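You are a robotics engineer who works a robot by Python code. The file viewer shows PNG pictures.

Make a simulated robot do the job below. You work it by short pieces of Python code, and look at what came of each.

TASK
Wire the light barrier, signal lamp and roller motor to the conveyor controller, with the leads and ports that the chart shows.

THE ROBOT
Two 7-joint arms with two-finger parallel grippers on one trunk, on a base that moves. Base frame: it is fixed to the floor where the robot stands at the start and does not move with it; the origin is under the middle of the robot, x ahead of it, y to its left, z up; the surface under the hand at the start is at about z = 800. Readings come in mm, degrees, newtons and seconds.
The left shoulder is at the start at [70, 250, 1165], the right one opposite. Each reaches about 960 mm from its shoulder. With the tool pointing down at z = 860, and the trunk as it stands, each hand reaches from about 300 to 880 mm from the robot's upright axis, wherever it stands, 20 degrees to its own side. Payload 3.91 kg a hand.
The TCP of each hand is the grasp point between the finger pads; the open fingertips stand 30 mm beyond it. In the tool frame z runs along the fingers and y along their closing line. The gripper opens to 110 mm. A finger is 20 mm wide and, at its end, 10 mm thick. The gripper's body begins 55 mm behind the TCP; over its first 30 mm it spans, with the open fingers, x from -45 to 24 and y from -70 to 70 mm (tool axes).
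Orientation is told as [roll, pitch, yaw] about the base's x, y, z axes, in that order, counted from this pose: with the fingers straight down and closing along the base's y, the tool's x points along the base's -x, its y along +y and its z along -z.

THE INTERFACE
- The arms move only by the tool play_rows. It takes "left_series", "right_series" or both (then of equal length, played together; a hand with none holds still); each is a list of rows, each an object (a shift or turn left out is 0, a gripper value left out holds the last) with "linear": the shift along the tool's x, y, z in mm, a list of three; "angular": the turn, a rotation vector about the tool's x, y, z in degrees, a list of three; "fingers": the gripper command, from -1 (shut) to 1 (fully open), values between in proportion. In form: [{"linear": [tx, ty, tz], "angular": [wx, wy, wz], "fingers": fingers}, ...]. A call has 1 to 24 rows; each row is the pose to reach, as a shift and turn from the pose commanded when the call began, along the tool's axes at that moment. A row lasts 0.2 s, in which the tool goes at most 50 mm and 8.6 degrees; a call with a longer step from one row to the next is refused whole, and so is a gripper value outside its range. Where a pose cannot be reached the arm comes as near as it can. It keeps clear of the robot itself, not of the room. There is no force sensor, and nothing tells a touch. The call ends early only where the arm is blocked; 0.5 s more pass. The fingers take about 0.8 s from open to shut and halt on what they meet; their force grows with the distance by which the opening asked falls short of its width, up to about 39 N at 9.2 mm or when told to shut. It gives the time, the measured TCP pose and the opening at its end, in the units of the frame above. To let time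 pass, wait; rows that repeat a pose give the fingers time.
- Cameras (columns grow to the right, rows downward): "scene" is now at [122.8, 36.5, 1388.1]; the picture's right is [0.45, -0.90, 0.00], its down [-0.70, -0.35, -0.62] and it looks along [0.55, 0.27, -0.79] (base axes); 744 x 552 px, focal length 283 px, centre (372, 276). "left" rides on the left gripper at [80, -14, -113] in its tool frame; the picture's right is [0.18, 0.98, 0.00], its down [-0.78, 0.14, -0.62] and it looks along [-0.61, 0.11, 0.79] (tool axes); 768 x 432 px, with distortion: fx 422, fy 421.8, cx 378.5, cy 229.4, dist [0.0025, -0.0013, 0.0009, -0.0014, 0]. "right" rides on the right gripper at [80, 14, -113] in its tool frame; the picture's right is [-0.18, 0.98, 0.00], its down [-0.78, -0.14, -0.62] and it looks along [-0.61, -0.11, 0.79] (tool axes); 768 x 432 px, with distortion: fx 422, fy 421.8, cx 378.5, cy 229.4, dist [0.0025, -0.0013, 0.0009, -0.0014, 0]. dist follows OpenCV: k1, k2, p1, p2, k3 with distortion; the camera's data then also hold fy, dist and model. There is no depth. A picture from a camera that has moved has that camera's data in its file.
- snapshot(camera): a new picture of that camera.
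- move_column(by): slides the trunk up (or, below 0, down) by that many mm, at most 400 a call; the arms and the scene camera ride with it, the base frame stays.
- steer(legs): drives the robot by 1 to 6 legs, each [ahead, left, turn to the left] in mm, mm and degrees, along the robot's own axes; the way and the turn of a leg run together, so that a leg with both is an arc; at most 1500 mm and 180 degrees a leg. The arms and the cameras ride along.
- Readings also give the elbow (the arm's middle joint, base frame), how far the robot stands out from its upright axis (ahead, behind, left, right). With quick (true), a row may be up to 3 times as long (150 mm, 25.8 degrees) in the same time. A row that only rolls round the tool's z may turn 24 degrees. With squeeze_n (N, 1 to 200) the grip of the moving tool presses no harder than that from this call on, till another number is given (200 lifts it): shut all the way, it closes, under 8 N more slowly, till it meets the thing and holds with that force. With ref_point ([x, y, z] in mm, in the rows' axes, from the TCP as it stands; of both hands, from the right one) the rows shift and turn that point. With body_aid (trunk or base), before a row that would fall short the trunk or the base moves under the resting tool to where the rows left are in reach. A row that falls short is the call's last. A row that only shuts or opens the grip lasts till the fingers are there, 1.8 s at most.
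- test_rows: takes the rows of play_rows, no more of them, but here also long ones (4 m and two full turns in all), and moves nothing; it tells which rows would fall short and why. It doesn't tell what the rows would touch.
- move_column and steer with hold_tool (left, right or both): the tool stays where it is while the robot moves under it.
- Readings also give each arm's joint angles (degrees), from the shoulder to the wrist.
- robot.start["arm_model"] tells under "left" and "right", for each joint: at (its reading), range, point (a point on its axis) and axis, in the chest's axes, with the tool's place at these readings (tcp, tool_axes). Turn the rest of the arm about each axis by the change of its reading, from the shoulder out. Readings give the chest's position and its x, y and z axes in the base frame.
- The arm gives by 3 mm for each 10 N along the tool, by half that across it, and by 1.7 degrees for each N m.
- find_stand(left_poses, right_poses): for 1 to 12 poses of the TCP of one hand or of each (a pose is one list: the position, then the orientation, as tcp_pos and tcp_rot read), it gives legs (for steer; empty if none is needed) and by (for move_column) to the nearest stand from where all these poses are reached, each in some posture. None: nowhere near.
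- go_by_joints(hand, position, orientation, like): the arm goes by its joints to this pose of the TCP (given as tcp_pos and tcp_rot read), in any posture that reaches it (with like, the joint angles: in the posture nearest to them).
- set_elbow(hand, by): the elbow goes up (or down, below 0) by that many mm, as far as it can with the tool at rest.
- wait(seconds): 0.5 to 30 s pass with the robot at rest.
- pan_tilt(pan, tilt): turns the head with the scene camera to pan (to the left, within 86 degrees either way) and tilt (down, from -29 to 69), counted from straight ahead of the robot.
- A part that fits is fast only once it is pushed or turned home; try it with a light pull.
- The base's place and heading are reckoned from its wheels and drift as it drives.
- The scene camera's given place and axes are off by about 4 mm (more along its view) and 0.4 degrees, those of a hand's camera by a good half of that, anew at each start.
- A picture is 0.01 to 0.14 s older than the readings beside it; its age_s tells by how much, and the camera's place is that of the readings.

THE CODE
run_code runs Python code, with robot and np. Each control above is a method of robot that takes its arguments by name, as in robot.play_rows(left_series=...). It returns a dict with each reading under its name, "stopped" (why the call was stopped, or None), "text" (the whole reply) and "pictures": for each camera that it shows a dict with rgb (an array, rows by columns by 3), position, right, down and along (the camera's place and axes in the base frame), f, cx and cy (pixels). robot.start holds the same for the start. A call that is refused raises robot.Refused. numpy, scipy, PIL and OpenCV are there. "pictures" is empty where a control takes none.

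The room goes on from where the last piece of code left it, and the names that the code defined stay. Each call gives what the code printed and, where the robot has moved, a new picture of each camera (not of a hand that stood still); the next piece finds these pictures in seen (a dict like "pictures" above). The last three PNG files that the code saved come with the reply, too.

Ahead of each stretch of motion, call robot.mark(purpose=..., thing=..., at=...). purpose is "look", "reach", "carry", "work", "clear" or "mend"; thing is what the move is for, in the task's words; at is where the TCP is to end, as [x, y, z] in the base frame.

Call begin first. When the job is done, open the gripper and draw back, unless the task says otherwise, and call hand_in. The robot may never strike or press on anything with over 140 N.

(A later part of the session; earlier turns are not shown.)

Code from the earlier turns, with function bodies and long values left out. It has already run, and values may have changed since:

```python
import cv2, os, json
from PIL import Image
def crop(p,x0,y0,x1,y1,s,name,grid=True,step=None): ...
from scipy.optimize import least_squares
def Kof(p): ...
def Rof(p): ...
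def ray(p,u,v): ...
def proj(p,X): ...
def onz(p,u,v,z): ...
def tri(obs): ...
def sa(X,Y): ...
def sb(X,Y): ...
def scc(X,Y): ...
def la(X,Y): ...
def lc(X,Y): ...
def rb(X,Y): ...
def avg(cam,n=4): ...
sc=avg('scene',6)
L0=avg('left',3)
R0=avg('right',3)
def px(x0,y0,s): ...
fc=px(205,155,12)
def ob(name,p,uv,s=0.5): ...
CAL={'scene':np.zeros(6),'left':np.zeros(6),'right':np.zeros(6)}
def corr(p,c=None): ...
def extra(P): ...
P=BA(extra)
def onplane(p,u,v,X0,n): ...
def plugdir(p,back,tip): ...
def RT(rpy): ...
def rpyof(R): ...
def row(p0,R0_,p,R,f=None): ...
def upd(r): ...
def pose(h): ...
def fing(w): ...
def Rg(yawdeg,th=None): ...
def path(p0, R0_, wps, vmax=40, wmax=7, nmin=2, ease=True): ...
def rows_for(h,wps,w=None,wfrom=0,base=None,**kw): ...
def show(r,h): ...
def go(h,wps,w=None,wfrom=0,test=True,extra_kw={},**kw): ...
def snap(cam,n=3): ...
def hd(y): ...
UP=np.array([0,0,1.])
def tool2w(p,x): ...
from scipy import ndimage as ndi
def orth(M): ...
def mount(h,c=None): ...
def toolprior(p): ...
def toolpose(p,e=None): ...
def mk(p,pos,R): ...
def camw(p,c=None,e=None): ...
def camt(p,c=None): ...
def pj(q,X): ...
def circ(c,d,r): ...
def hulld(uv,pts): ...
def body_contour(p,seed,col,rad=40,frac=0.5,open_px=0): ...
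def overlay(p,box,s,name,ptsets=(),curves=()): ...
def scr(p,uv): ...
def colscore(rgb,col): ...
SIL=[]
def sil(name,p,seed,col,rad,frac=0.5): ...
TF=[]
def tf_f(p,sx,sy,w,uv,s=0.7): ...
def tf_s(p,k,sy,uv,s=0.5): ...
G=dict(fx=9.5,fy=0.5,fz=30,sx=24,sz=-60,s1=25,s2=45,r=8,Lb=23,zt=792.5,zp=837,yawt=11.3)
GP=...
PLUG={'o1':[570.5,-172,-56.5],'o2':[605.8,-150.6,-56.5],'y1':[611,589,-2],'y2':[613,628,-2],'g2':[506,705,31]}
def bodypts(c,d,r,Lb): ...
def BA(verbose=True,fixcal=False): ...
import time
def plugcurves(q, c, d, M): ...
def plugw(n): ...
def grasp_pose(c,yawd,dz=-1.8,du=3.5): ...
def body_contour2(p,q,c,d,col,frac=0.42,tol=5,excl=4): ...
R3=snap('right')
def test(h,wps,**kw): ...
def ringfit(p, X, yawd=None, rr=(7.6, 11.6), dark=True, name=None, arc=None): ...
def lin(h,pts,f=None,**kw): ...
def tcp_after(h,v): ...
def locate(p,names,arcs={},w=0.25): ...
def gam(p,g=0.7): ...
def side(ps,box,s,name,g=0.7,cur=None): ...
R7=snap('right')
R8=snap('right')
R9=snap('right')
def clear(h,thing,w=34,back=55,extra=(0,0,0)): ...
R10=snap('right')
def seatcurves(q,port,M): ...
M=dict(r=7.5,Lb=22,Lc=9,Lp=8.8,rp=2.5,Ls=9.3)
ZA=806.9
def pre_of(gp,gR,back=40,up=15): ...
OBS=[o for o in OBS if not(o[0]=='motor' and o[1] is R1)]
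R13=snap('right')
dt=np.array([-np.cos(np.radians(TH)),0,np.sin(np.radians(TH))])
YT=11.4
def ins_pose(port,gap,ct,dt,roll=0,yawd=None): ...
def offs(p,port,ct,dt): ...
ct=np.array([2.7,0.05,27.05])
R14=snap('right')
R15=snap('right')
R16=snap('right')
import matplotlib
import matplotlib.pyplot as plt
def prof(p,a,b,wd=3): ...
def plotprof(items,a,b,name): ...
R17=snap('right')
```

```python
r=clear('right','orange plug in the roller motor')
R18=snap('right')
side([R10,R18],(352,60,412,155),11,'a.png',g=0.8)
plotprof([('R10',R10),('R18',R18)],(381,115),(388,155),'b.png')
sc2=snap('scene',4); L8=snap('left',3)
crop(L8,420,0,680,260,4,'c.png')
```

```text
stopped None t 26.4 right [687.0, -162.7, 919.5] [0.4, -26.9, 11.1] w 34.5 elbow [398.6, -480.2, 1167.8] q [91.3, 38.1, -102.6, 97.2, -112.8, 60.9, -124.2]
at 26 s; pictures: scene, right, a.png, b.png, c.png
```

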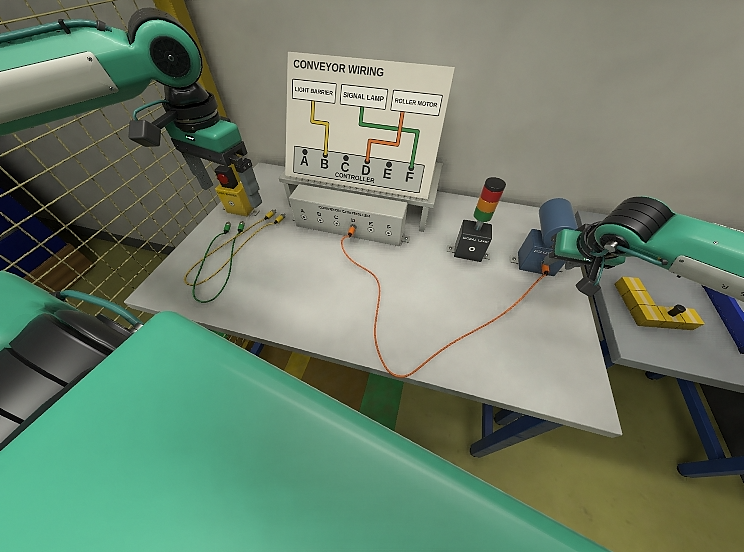

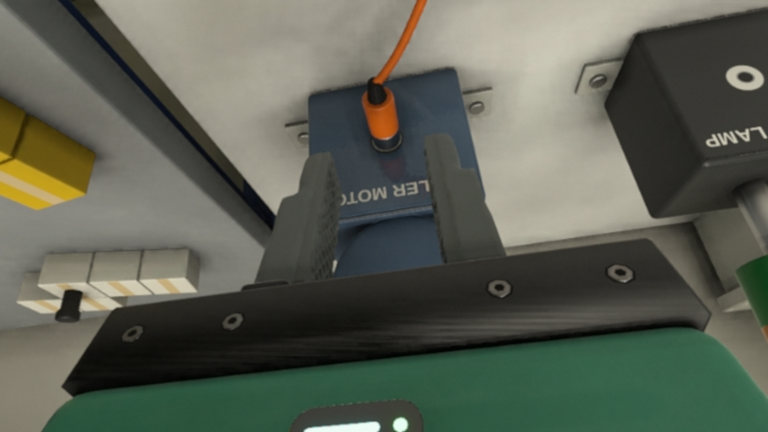

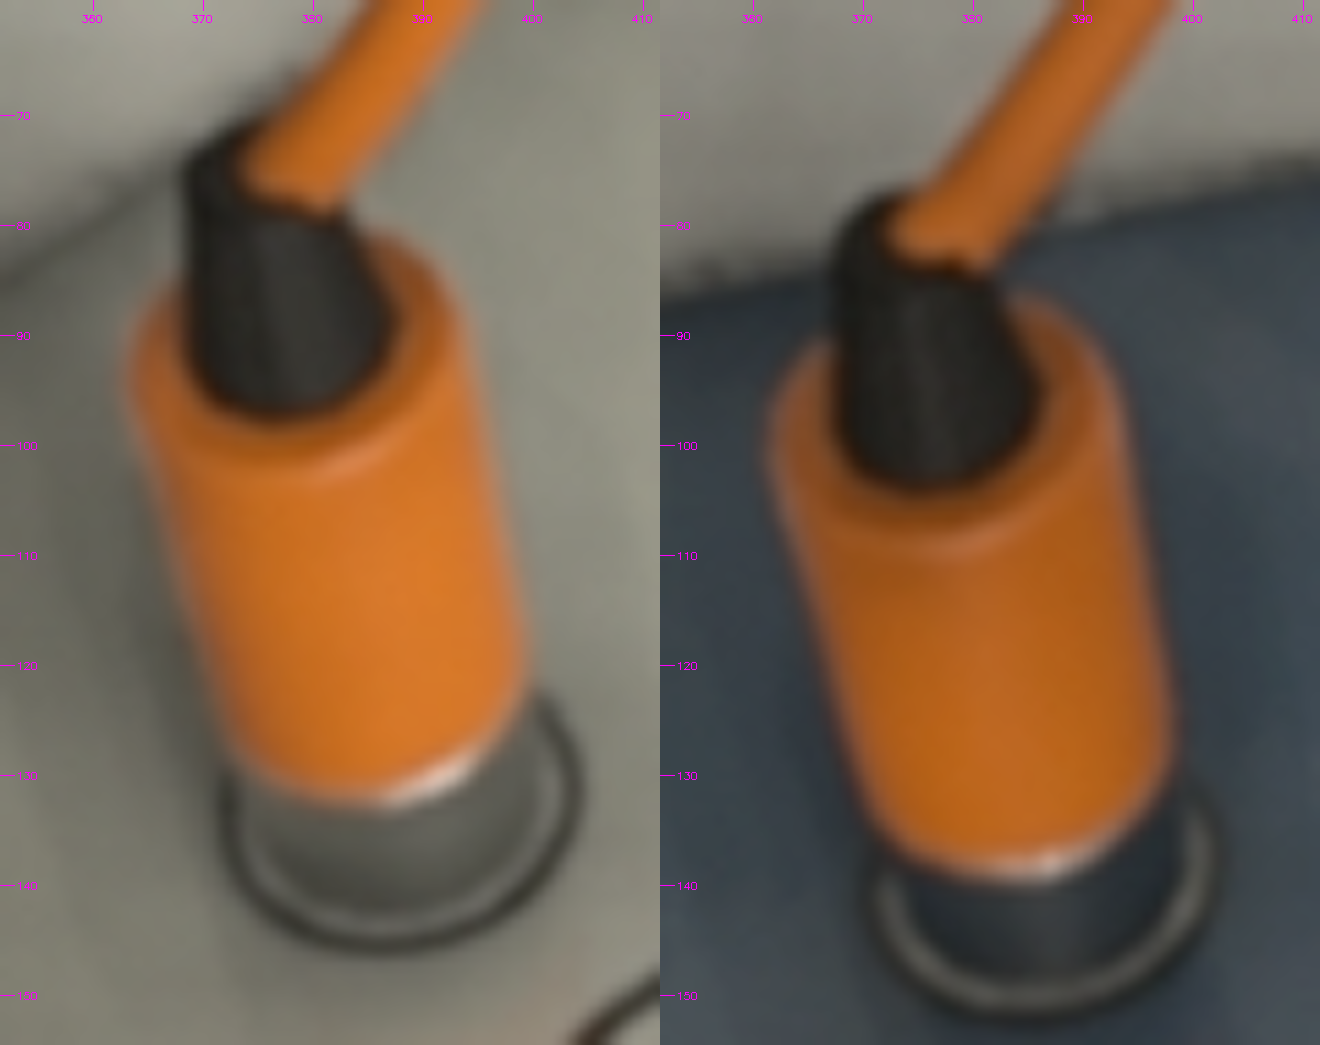

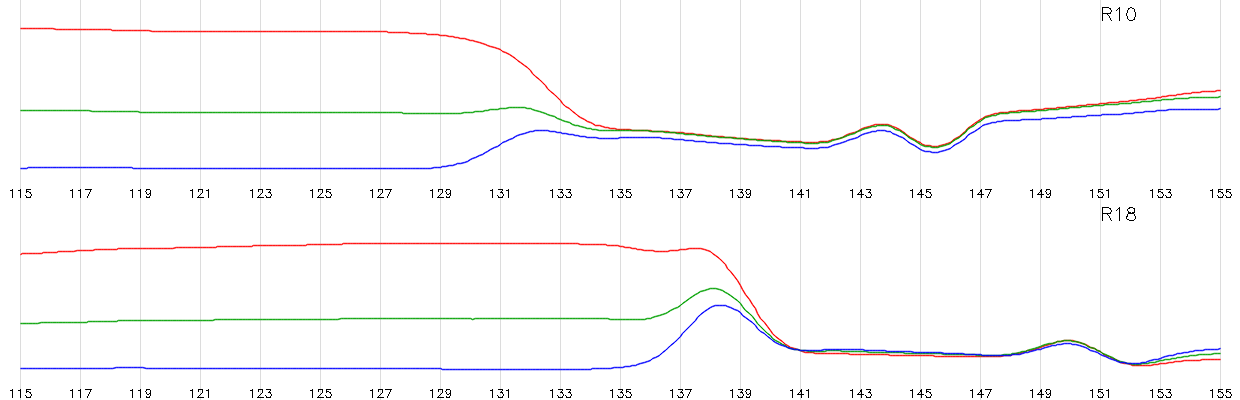

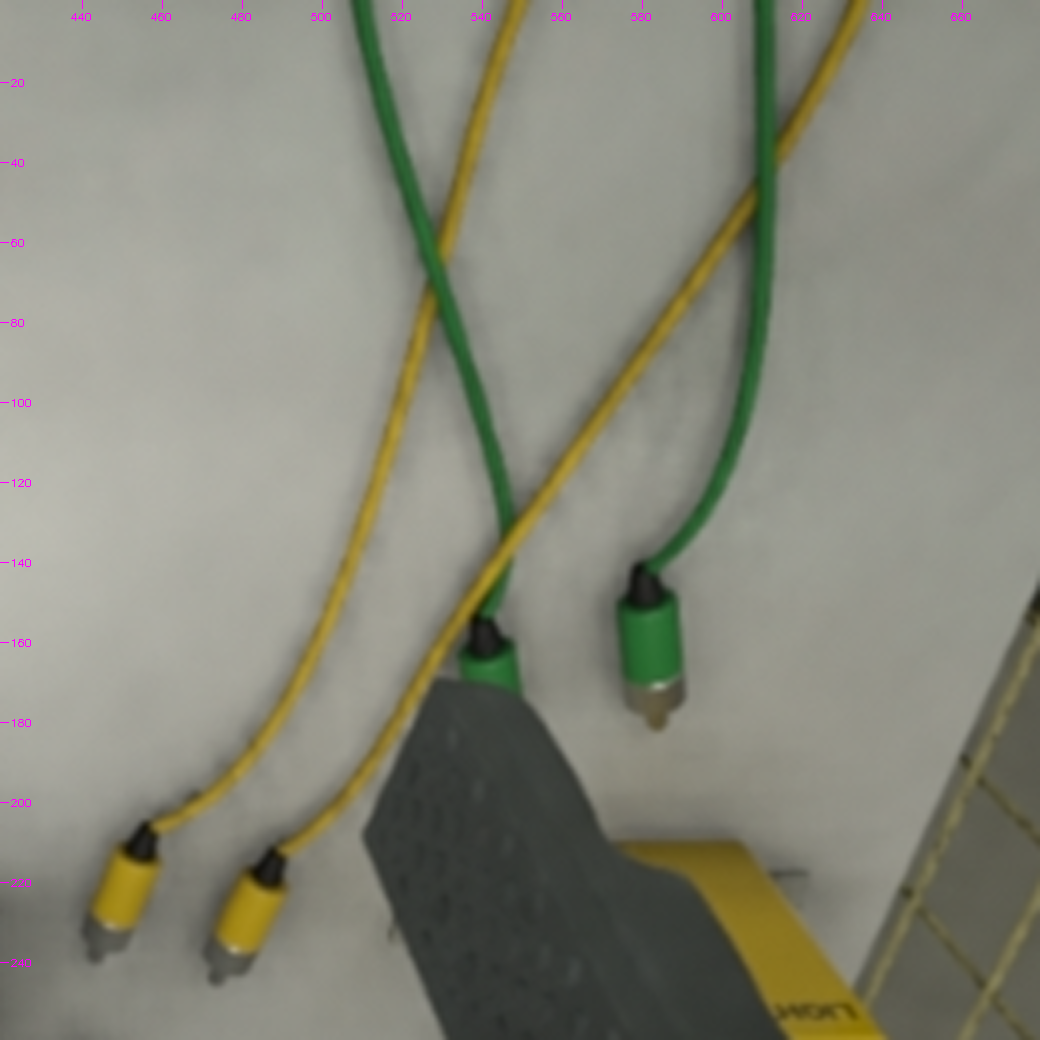

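```python
uv,rad,cc,im=ringfit(R18,P['lamp']); print(uv,rad,cc); ob('lamp',R18,uv,0.4)
ob('s2',R18,(477,107.5),1.0); ob('s2',R14,(495.3,177.6),0.7)
BA(False); print(P['lamp'],P['motor'],P['F'])
q=camt(R14)
for nm,uv in dict(a=(115,308),b=(652,239),c=(62,388),d=(712,322),e=(705,303),g1=(700,329),g2=(75,398),g3=(767,400),g4=(42,430)).items(): print(nm,onplane(q,*uv,[23.5,0,0],np.array([1.,0,0])))
U_=hd(11.4);V_=hd(101.4)
def uvz(X): X=np.array(X); return np.array([X@U_,X@V_,X[2]])
q=camw(L0); s_=camw(sc)
face=P['D']
print('ctrl corner top',uvz(onplane(q,*lc(1068,412),face,U_)),'bottom',uvz(onplane(q,*lc(1050,112),face,U_)))
print('bar left bottom',uvz(onplane(q,*la(922,497),face,U_)),'left top',uvz(onplane(q,*la(1105,745),face,U_)))
print('bar (scene)',[uvz(onplane(s_,*fc(*k),face,U_)) for k in [(265,692),(505,740),(392,452),(122,412),(318,584)]])
print('bar head',[uvz(onplane(s_,*fc(*k),face+U_*8,U_)) for k in [(255,210),(118,188),(342,405),(205,385)]])
print('shelf leg',uvz(onz(q,*la(65,760),799.5)),uvz(onz(q,*la(127,758),799.5)))
for n in('y1','y2','g2'): print(n,uvz([*PLUG[n][:2],ZA]))
crop(sc2,195,130,330,240,9,'a.png'); crop(sc,440,100,580,230,8,'b.png')
```

```text
[744.34  77.16] 8.022862396657597 [0.56 1.19]
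[708.86  26.37 843.86] [ 744.14 -149.8   844.49] [663.44 246.85 844.22]
a [ 23.5  -53.23 -56.15]
b [ 23.5   54.54 -56.54]
c [ 23.5  -53.37 -74.75]
d [ 23.5   53.55 -75.87]
e [ 23.5   54.63 -72.29]
g1 [ 23.5   51.32 -76.85]
g2 [ 23.5  -49.39 -77.08]
g3 [ 23.5   52.77 -88.18]
g4 [ 23.5  -51.92 -82.39]
ctrl corner top [698.99 394.87 903.58] bottom [698.99 395.02 803.58]
bar left bottom [698.99 631.26 802.43] left top [698.99 631.96 887.86]
bar (scene) [array([698.99, 630.04, 801.86]), array([698.99, 559.98, 801.64]), array([698.99, 556.82, 890.01]), array([698.99, 631.48, 887.02]), array([698.99, 596.66, 843.34])]
bar head [array([706.99, 573.86, 946.11]), array([706.99, 609.56, 945.65]), array([706.99, 573.26, 894.63]), array([706.99, 611.11, 893.13])]
shelf leg [781.03 438.68 799.5 ] [780.57 454.56 799.5 ]
y1 [708.73 454.56 806.9 ]
y2 [718.02 492.03 806.9 ]
g2 [629.01 584.2  806.9 ]
at 26 s; pictures: a.png, b.png
```

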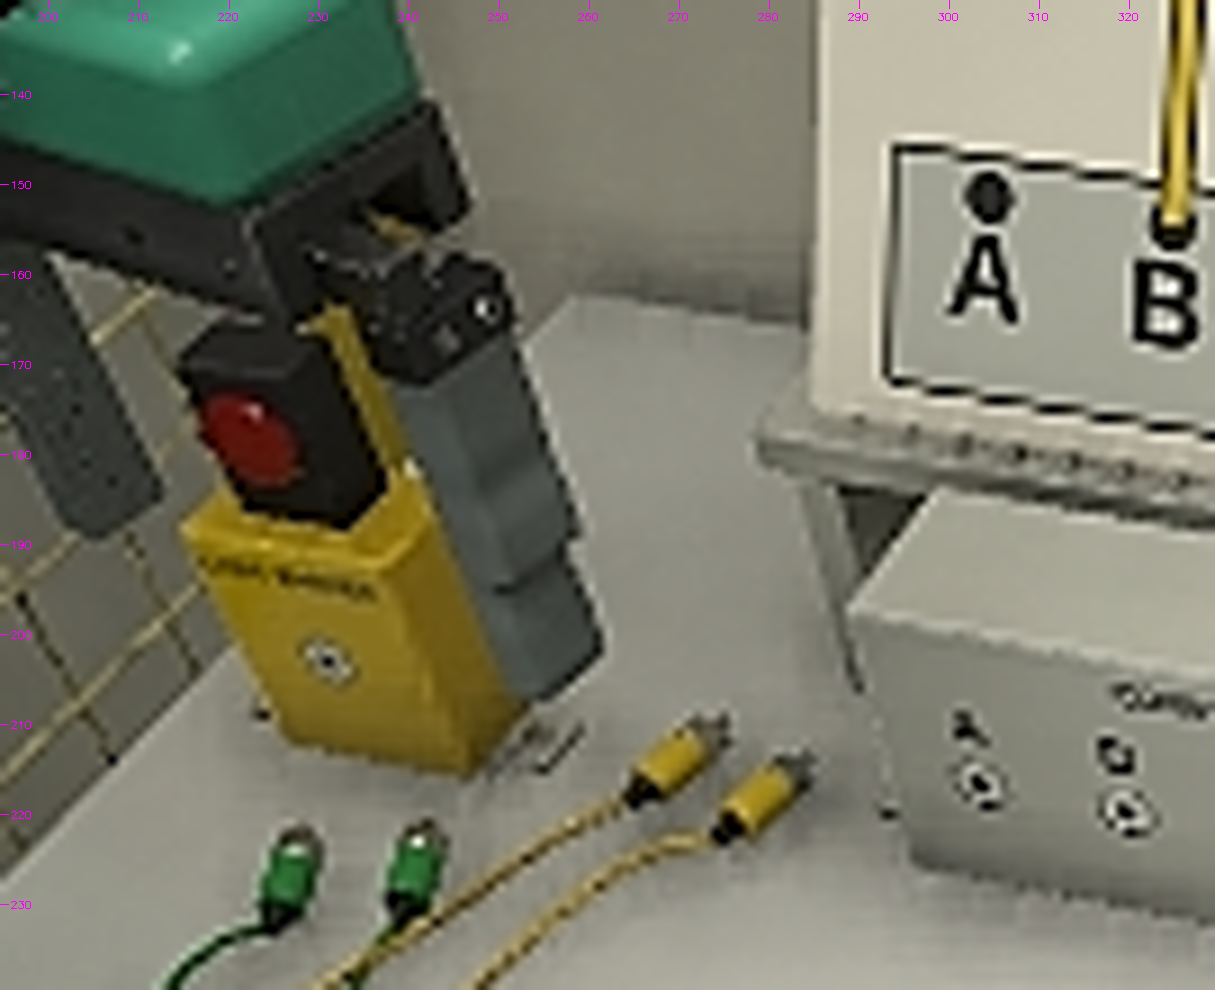

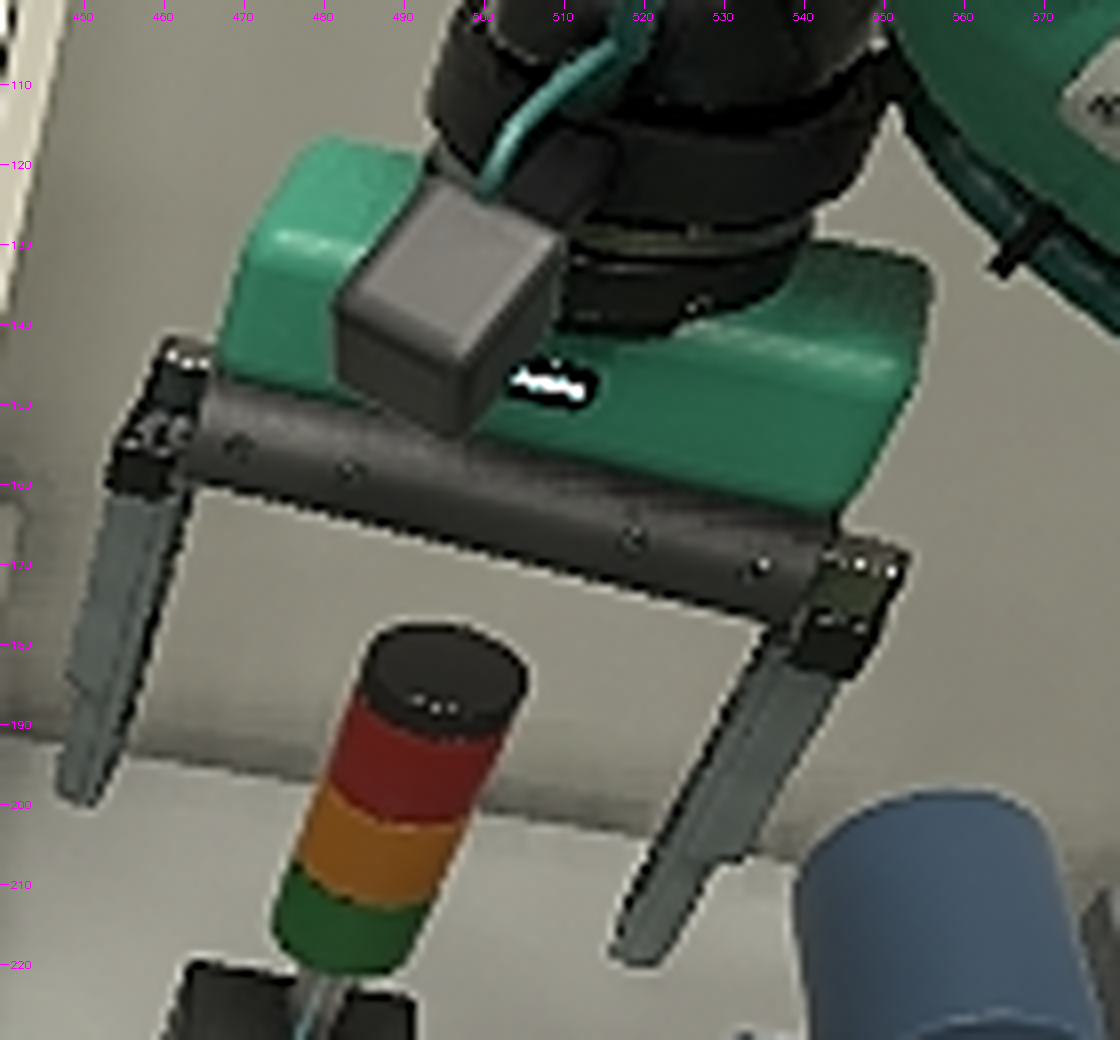

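```python
c=np.array([*PLUG['g2'][:2],ZA])+hd(31.5)*0.8; gp,gR=grasp_pose(c,31.5); pre=pre_of(gp,gR); print(pre)
rl=rows_for('left',[(pre,gR)],w=32)
pr,Rr=pose('right'); rr=rows_for('right',[(np.array([560,-235,1020.]),Rr)],w=110,wfrom=2,nmin=len(rl))
print(len(rl),len(rr))
ep,eR=ins_pose(P['F'],25,np.array([2.5,0,27]),dt)
print(robot.test_rows(left_series=rl,right_series=rr)['text'], test('left',[(pre,gR),(gp,gR),(gp+UP*60,gR),(ep,eR),(ep+hd(YT)*50,eR)]))
robot.mark(purpose='reach',thing='green lead, first plug',at=[float(x) for x in pre])
r=robot.play_rows(left_series=rl,right_series=rr); upd(r); show(r,'left'); show(r,'right')
L9=snap('left')
overlay(L9,(290,20,470,200),6,'a.png',[],plugcurves(camw(L9),c,hd(31.5),M))
```

```text
[477.7  682.64 882.47]
9 9
every row is in reach every row is in reach
stopped None t 28.7 left [477.6, 682.4, 881.4] [0.2, -27.0, 31.4] w 31.6 elbow [68.8, 651.8, 1213.0] q [20.3, 98.5, -45.3, 101.1, 70.5, -44.5, 50.7]
stopped None t 28.7 right [560.9, -233.8, 1020.2] [0.0, -26.7, 11.3] w 110.0 elbow [298.9, -574.4, 1211.9] q [102.1, 57.6, -100.1, 122.7, -106.9, 71.0, -122.4]
at 29 s; pictures: scene, right, left, a.png
```

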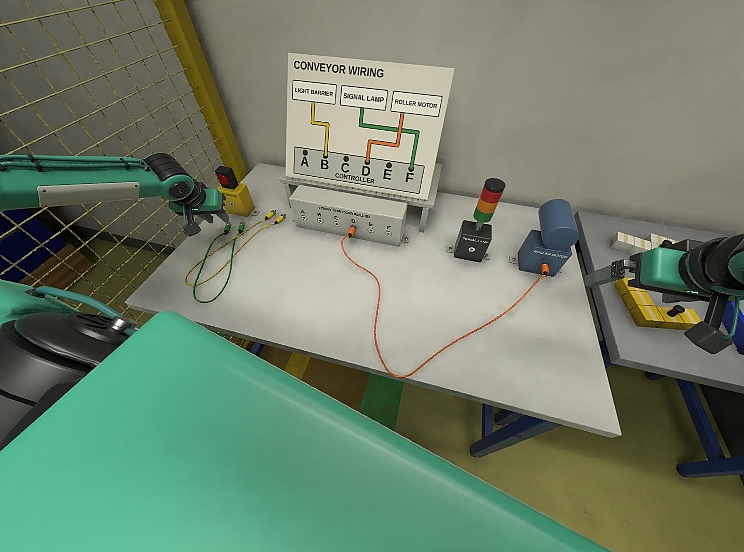

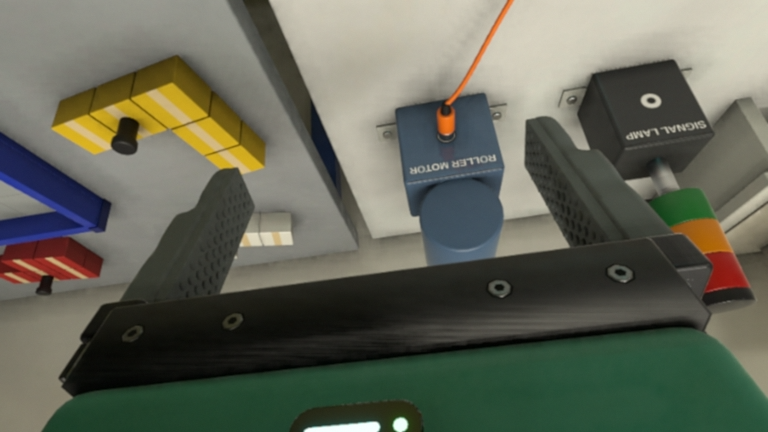

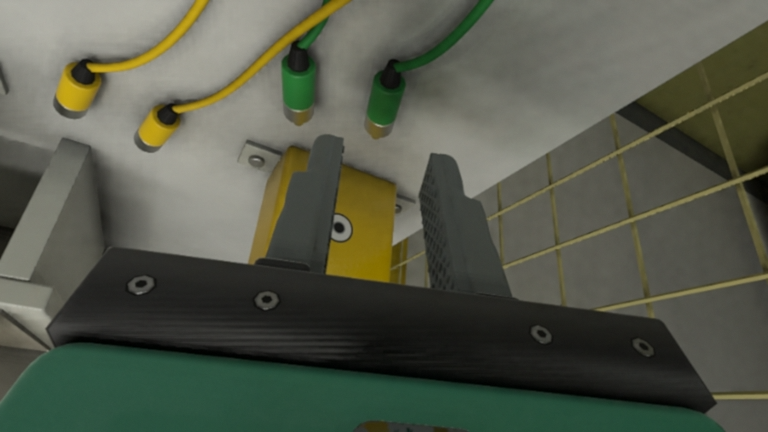

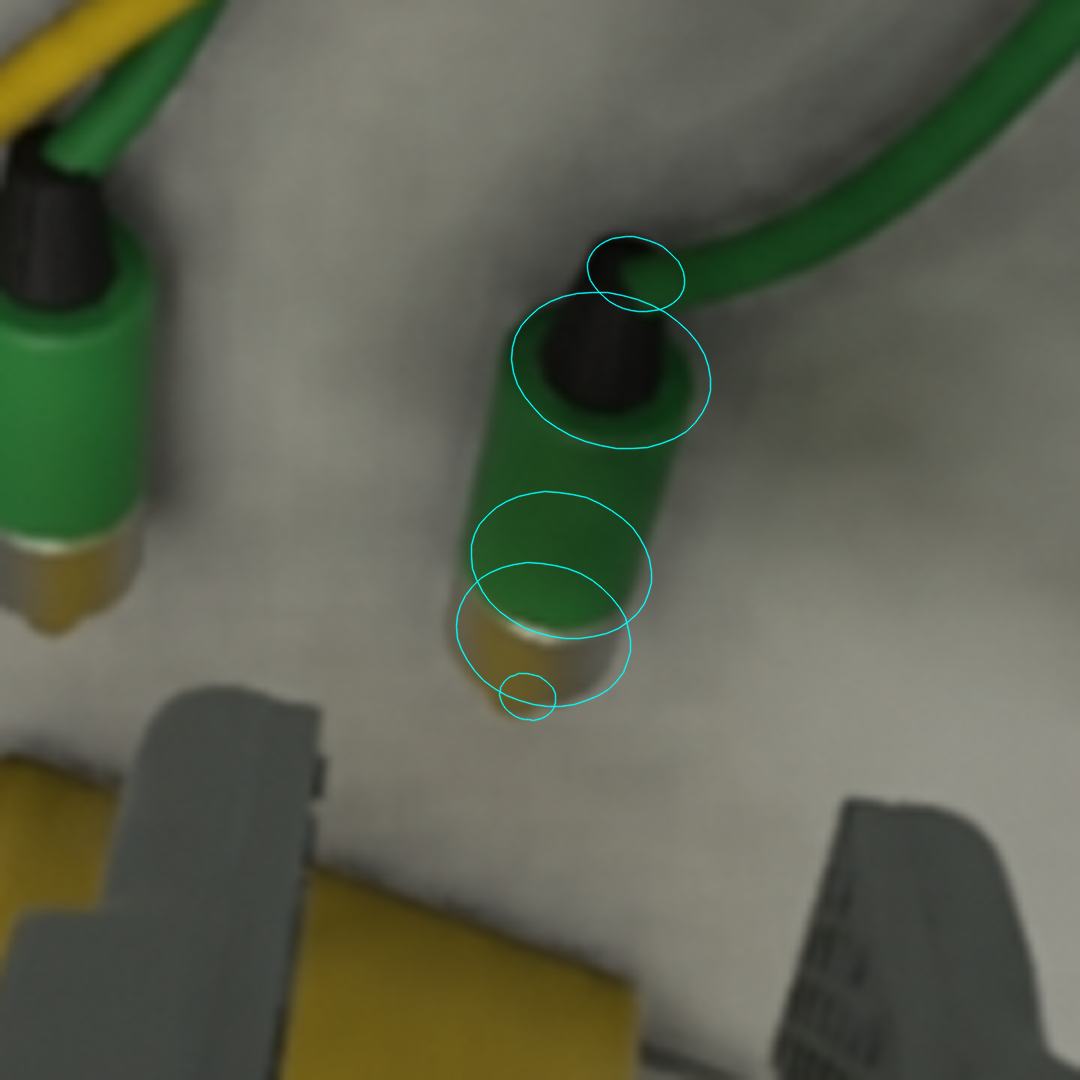

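```python
G.update(bo=-1.,by=-1.,bg=-1.,r=7.5,Lb=22,zt=799.4); GP.update(bo=(-0.7,1),by=(-0.7,1),bg=(-0.7,1),r=(7.5,0.15),Lb=(22,0.5))
PLUG['g1']=[524,664,32]; PLUGZ={}
def BA(verbose=True):
    names=sorted({o[0] for o in OBS}-set(PLUG)); plugs=sorted(PLUG)
    pics=[]
    for o in OBS+SIL:
        if o[1]['cam']!='scene' and not any(o[1] is q for q in pics): pics.append(o[1])
    cams=['scene','left','right']; gk=list(G)
    sig={'scene':np.array([3,3,5,.4,.4,.4]),'left':np.array([2,2,3,.25,.25,.25]),'right':np.array([2,2,3,.25,.25,.25])}
    x0=np.concatenate([CAL[c] for c in cams]+[[G[k] for k in gk]]+[P[n] for n in names]+[PLUG[n] for n in plugs]+[p.get('e',np.zeros(6)) for p in pics])
    def unpack(x):
        i=18;C={c:x[6*j:6*j+6] for j,c in enumerate(cams)}
        g=dict(zip(gk,x[i:i+len(gk)]));i+=len(gk)
        Q={n:x[i+3*j:i+3*j+3] for j,n in enumerate(names)};i+=3*len(names)
        U={n:x[i+3*j:i+3*j+3] for j,n in enumerate(plugs)};i+=3*len(plugs)
        E={id(p):x[i+6*j:i+6*j+6] for j,p in enumerate(pics)}
        return C,g,Q,U,E
    memo={}
    def res(x,rep=False):
        C,g,Q,U,E=unpack(x)
        r=[C[c]/sig[c] for c in cams]+[np.array([(g[k]-GP[k][0])/GP[k][1] for k in gk])]+[e/np.array([.7,.7,.7,.08,.08,.08]) for e in E.values()]
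        def key(p): return (id(p),C[p['cam']].tobytes(),E[id(p)].tobytes() if id(p) in E else 0)
        def cw(p):
            k=key(p)
            if k not in memo: memo[k]=camw(p,C[p['cam']],E.get(id(p)))
            return memo[k]
        for n,p,uv,s in OBS:
            X=Q[n] if n in Q else np.array([U[n][0],U[n][1],g['zt']+g['r']])
            r.append((pj(cw(p),X)-uv)/s)
            if rep and np.abs(r[-1]).max()>2: print('  big',n,p['cam'],r[-1])
        for j,(n,p,pts) in enumerate(SIL):
            k=(j,key(p),U[n].tobytes(),g['zt'],g['r'],g['Lb'])
            if k not in memo: memo[k]=hulld(pj(cw(p),bodypts(np.array([U[n][0],U[n][1],g['zt']+g['r']]),hd(U[n][2]),g['r'],g['Lb'])),pts)
            d=memo[k]-g['b'+n[0]]
            r.append(d/(0.6*np.sqrt(len(pts)/6)))
            if rep: print('  sil',n,round(d.mean(),2),round(d.std(),2),end=';')
        ct={h:camt({'cam':h,'f':422.,'fy':421.8,'cx':378.5,'cy':229.4,'dist':R0['dist']},C[h]) for h in('left','right')}
        for p,f,uv,s in TF:
            r.append((pj(ct[p['cam']],f(g))-uv)/s)
            if rep and np.abs(r[-1]).max()>2: print('  bigtf',p['cam'],uv,r[-1])
        e=[]
        for n in 'ABCDEF': e.append((Q[n][2]-g['zp'])/0.1)
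        ey=hd(g['yawt']+90)
        for a,b in ['AB','BC','CD','DE','EF']: e+=list((Q[a]-Q[b]-50*ey)[:2]/0.1)
        for n in ['lamp','motor','bar']: e.append((Q[n][2]-g['zp'])/0.5); e.append((Q[n]-Q['D'])@hd(g['yawt'])/2.)
        for n in ['s2','s3']: e.append((Q[n][2]-Q['s1'][2])/0.3)
        e.append((Q['mc'][2]-g['zt']-0.5)/1.5); e.append((Q['s1'][2]-g['zt']-3)/2); e.append((g['zp']-g['zt']-45)/0.7)
        r.append(np.array(e))
        return np.concatenate(r)
    s=least_squares(res,x0,max_nfev=8)
    sd=np.sqrt(np.diag(np.linalg.pinv(s.jac.T@s.jac)))
    C,g,Q,U,E=unpack(s.x); sC,sg,sQ,sU,sE=unpack(sd)
    CAL.update(C);G.update(g);P.update(Q);PLUG.update(U)
    for p in pics: p['e']=E[id(p)]
    if verbose:
        for c in cams: print(c,C[c],sC[c])
        print({k:(float(round(g[k],2)),float(round(sg[k],2))) for k in gk})
        for n in names:
            if n in('B','D','F','lamp','motor','bar'): print(n,Q[n],sQ[n],uvz(Q[n]))
        for n in plugs: print(n,U[n],sU[n])
        print('e',[p['e'][:3].round(1).tolist() for p in pics])
        res(s.x,True); print('cost',2*s.cost)
q=camw(L9)
def fitplug(p,col,c,yawd,iters=2,z=None):
    # plug lying on the table: x, y, yaw from its outline
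    q=camw(p); x=np.array([c[0],c[1],yawd],float); z=G['zt']+G['r'] if z is None else z
    for it in range(iters):
        pts=body_contour2(p,q,np.array([x[0],x[1],z]),hd(x[2]),col,tol=7 if it==0 else 4)
        s=least_squares(lambda x:hulld(pj(q,bodypts(np.array([x[0],x[1],z]),hd(x[2]),G['r'],G['Lb'])),pts)-G['b'+col],x,loss='soft_l1',f_scale=0.7); x=s.x
    return x,pts
g1c=onz(q,299,88,ZA); PLUG['g1']=[g1c[0],g1c[1],31.5]
cs=[]
for n in('g2','g1','y1','y2'):
    x,pts=fitplug(L9,n[0],PLUG[n],PLUG[n][2]); print(n,x,PLUG[n]); cs.append(pts); SIL.append((n,L9,pts)); PLUG[n]=x
uv,rad,cc,im=ringfit(L9,P['bar'],arc=(70,290)); print('bar',uv,rad,cc); ob('bar',L9,uv,0.3); Image.fromarray(im).save('b.png')
tf_f(L9,1,-1,31.8,(290+321/6-.5,20+707/6-.5)); tf_f(L9,1,1,31.8,(290+844/6-.5,20+798/6-.5))
t0=time.time();BA();print(time.time()-t0)
overlay(L9,(40,20,430,170),4,'a.png',cs,sum([plugcurves(camw(L9),*plugw(n),M) for n in('g1','g2','y1','y2')],[]))
```

```text
g2 [502.27 696.57  30.8 ] [501.13 697.    31.58]
g1 [523.15 662.05  30.62] [np.float64(526.4173807439022), np.float64(664.4067963252162), 31.5]
y1 [605.9  585.85  -3.27] [604.9  585.67  -2.42]
y2 [607.86 624.29  -2.5 ] [606.6  624.25  -2.3 ]
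bar [338.18 227.22] 7.87845241980252 [0.39 0.71]
scene [ 2.25  0.7   6.6   0.22  0.4  -0.33] [2.08 2.49 1.03 0.18 0.13 0.08]
left [-1.83 -0.12 -0.86 -0.17 -0.05 -0.24] [0.28 0.43 0.47 0.11 0.1  0.06]
right [-0.51  2.26 -3.56  0.28  0.09 -0.02] [0.24 0.43 0.47 0.11 0.08 0.05]
{'fx': (9.54, 0.14), 'fy': (0.71, 0.14), 'fz': (29.91, 0.45), 'sx': (23.25, 0.56), 'sz': (-63.67, 0.64), 's1': (25.21, 0.25), 's2': (45.94, 0.45), 'r': (7.48, 0.09), 'Lb': (21.96, 0.3), 'zt': (799.11, 0.65), 'zp': (844.34, 0.51), 'yawt': (11.47, 0.1), 'bo': (-0.73, 0.2), 'by': (-0.71, 0.18), 'bg': (-0.98, 0.21)}
B [623.76 442.55 844.34] [0.55 0.39 0.51] [698.93 310.53 844.34]
D [643.63 344.58 844.33] [0.51 0.38 0.52] [699.04 210.56 844.33]
F [663.54 246.61 844.35] [0.51 0.38 0.52] [699.19 110.59 844.35]
bar [567.23 722.37 844.38] [1.15 0.91 0.66] [698.82 596.01 844.38]
lamp [708.8   26.04 844.32] [0.61 0.47 0.64] [ 699.96 -114.58  844.32]
motor [ 744.49 -150.04  844.51] [0.79 0.48 0.55] [ 700.15 -294.23  844.51]
g1 [522.99 662.33  30.6 ] [0.76 0.63 1.06]
g2 [502.07 697.05  30.84] [0.71 0.69 1.02]
o1 [ 570.05 -167.81  -59.  ] [0.48 0.66 1.08]
o2 [ 604.78 -146.31  -59.24] [0.49 0.6  0.67]
y1 [605.8  585.78  -3.43] [0.84 0.54 0.87]
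y2 [607.7  624.34  -2.55] [0.88 0.58 1.05]
e [[0.4, 0.6, -0.6], [0.5, 0.3, 0.2], [-0.0, 0.6, -0.8], [-0.7, 0.6, 0.5], [-0.3, -0.4, 0.4], [0.8, -0.6, -0.1], [-0.1, -0.1, -0.1], [-0.0, -0.4, 0.8], [0.0, -0.3, -0.1], [-0.3, -0.2, -0.4], [-0.6, 0.2, -0.0], [0.2, -0.2, 0.3]]
  sil o2 -0.18 0.25;  sil o1 -0.14 0.4;  sil o1 0.16 0.31;  sil o2 0.18 0.24;  sil y1 -0.05 0.34;  sil y2 -0.05 0.34;  sil g2 -0.09 0.33;  sil o2 -0.02 0.5;  sil g2 -0.03 0.25;  sil g1 0.1 0.18;  sil y1 0.14 0.41;  sil y2 -0.04 0.21;cost 75.73806473167845
4.867051362991333
at 29 s; pictures: b.png, a.png
```

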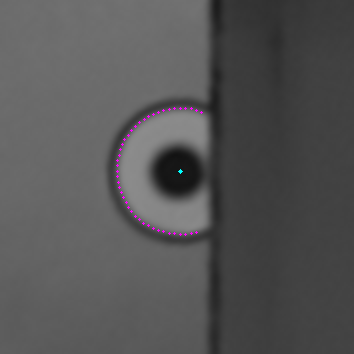

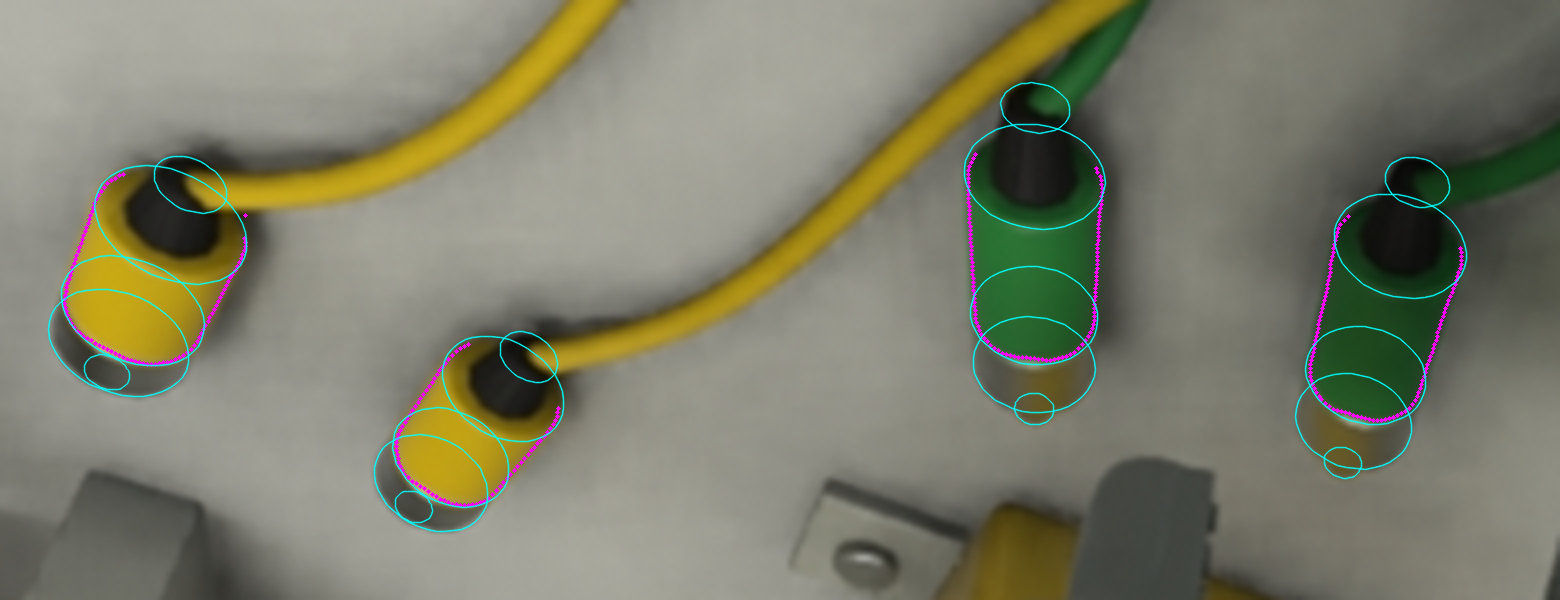

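```python
ZA=G['zt']+G['r']; YT=G['yawt']
c,d=plugw('g2'); gp,gR=grasp_pose(c,PLUG['g2'][2],dz=-1.6)
robot.mark(purpose='reach',thing='green lead, first plug',at=[float(x) for x in gp])
r=go('left',[(gp,gR)],base=toolpose(L9),vmax=25)
L10=snap('left')
x,pts=fitplug(L10,'g',PLUG['g2'],PLUG['g2'][2]); SIL.append(('g2',L10,pts))
x,pts=fitplug(L10,'y',PLUG['y2'],PLUG['y2'][2]); SIL.append(('y2',L10,pts))
BA(False); c,d=plugw('g2')
pt,Rt=toolpose(L10); ct=Rt.T@(c-pt); print('plug in tool',ct,Rt.T@d,L10['e'])
overlay(L10,(120,80,470,260),4,'b.png',[SIL[-1][2],SIL[-2][2]],plugcurves(camw(L10),c,d,M)+plugcurves(camw(L10),*plugw('y2'),M))
r=robot.play_rows(left_series=[{'fingers':-1}]); upd(r); show(r,'left')
L11=snap('left')
ct[1]=0
Image.fromarray(np.hstack([overlay(gam(L10),(350,112,412,216),9,None,[],plugcurves(camw(L10),c,d,M)),overlay(gam(L11),(350,112,412,216),9,None,[],plugcurves(camt(L11),ct,dt,M))])).save('a.png')
```

```text
stopped None t 30.3 left [492.1, 692.0, 833.1] [0.1, -27.2, 30.8] w 31.6 elbow [82.9, 652.0, 1169.3] q [19.0, 91.8, -45.3, 94.9, 66.7, -42.9, 48.9]
rows 3 err [-1.28  0.14  1.38] [ 0.18 -0.13  0.  ]
plug in tool [ 3.76 -1.06 28.29] [-0.89 -0.01  0.46] [ 0.23  0.81 -0.19 -0.03  0.01 -0.  ]
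stopped None t 30.9 left [493.6, 693.0, 833.9] [0.1, -27.2, 30.8] w 13.4 elbow [82.9, 652.0, 1169.3] q [19.1, 91.9, -45.3, 94.9, 66.9, -43.0, 48.7]
at 31 s; pictures: scene, left, b.png, a.png
```

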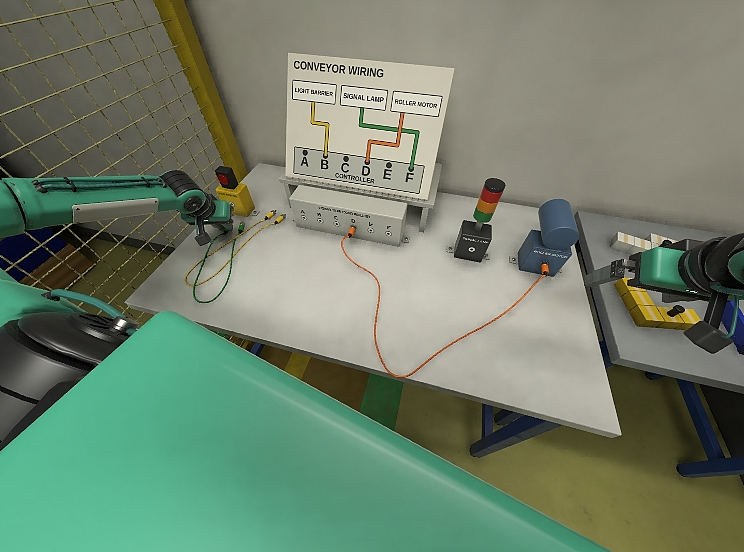

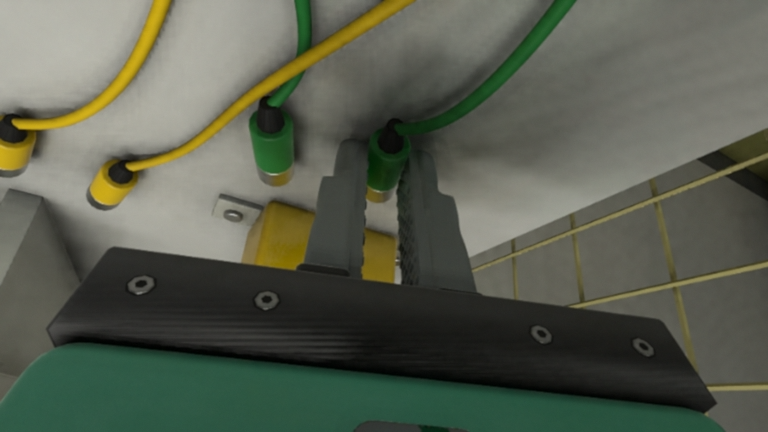

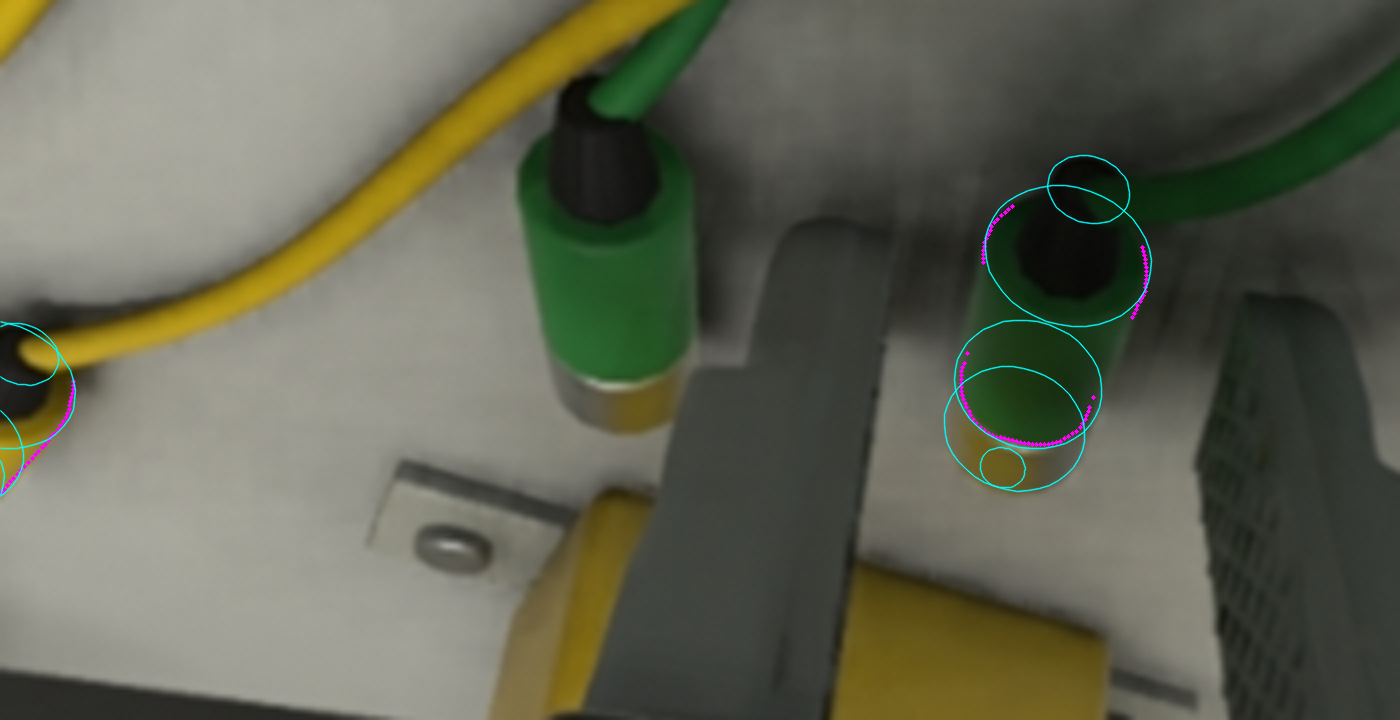

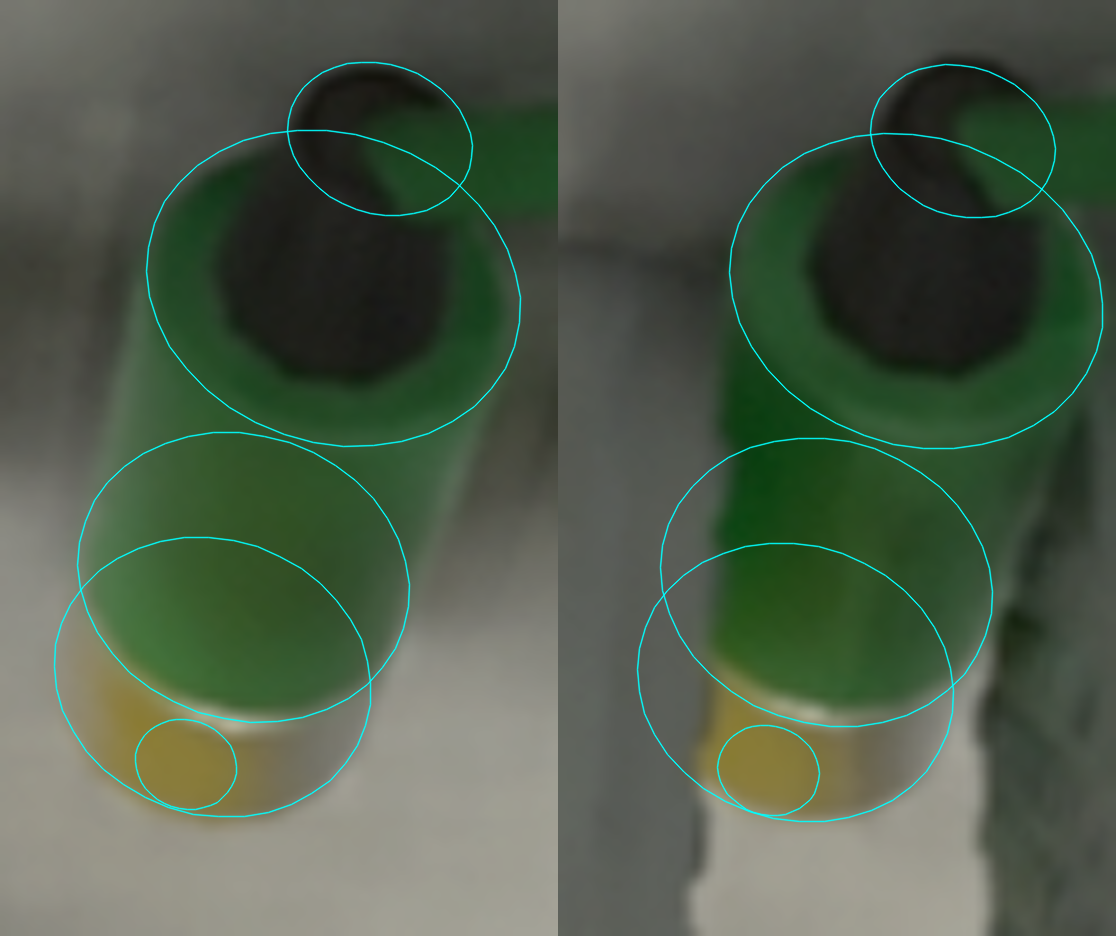

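```python
ct=np.array([4.05,0.2,28.5])
def W(u,v,z): return U_*u+V_*v+UP*z
ep,eR=ins_pose(P['F'],25,ct,dt); print(ep,uvz(ep))
robot.mark(purpose='carry',thing='green lead to controller port F',at=[float(x) for x in ep])
r=go('left',[(W(606,570,895),Rg(28)),(W(590,380,915),Rg(18)),(W(605,190,905),Rg(12)),(ep,eR)],vmax=35)
L12=snap('left'); sc3=snap('scene',3)
overlay(gam(L12),(330,100,440,260),7,'a.png',[pj(camw(L12),P['F'])],plugcurves(camt(L12),ct,dt,M))
crop(sc3,170,180,430,330,5,'b.png')
```

```text
[601.65 233.76 871.6 ] [635.99 110.23 871.6 ]
stopped None t 35.5 left [600.3, 233.3, 872.3] [-0.1, -26.9, 11.7] w 13.4 elbow [291.5, 498.1, 945.3] q [43.1, 40.6, -49.5, 112.7, 35.3, -94.7, 61.9]
rows 18 err [-1.35 -0.46  0.7 ] [-0.11  0.08  0.18]
at 36 s; pictures: scene, left, a.png, b.png
```

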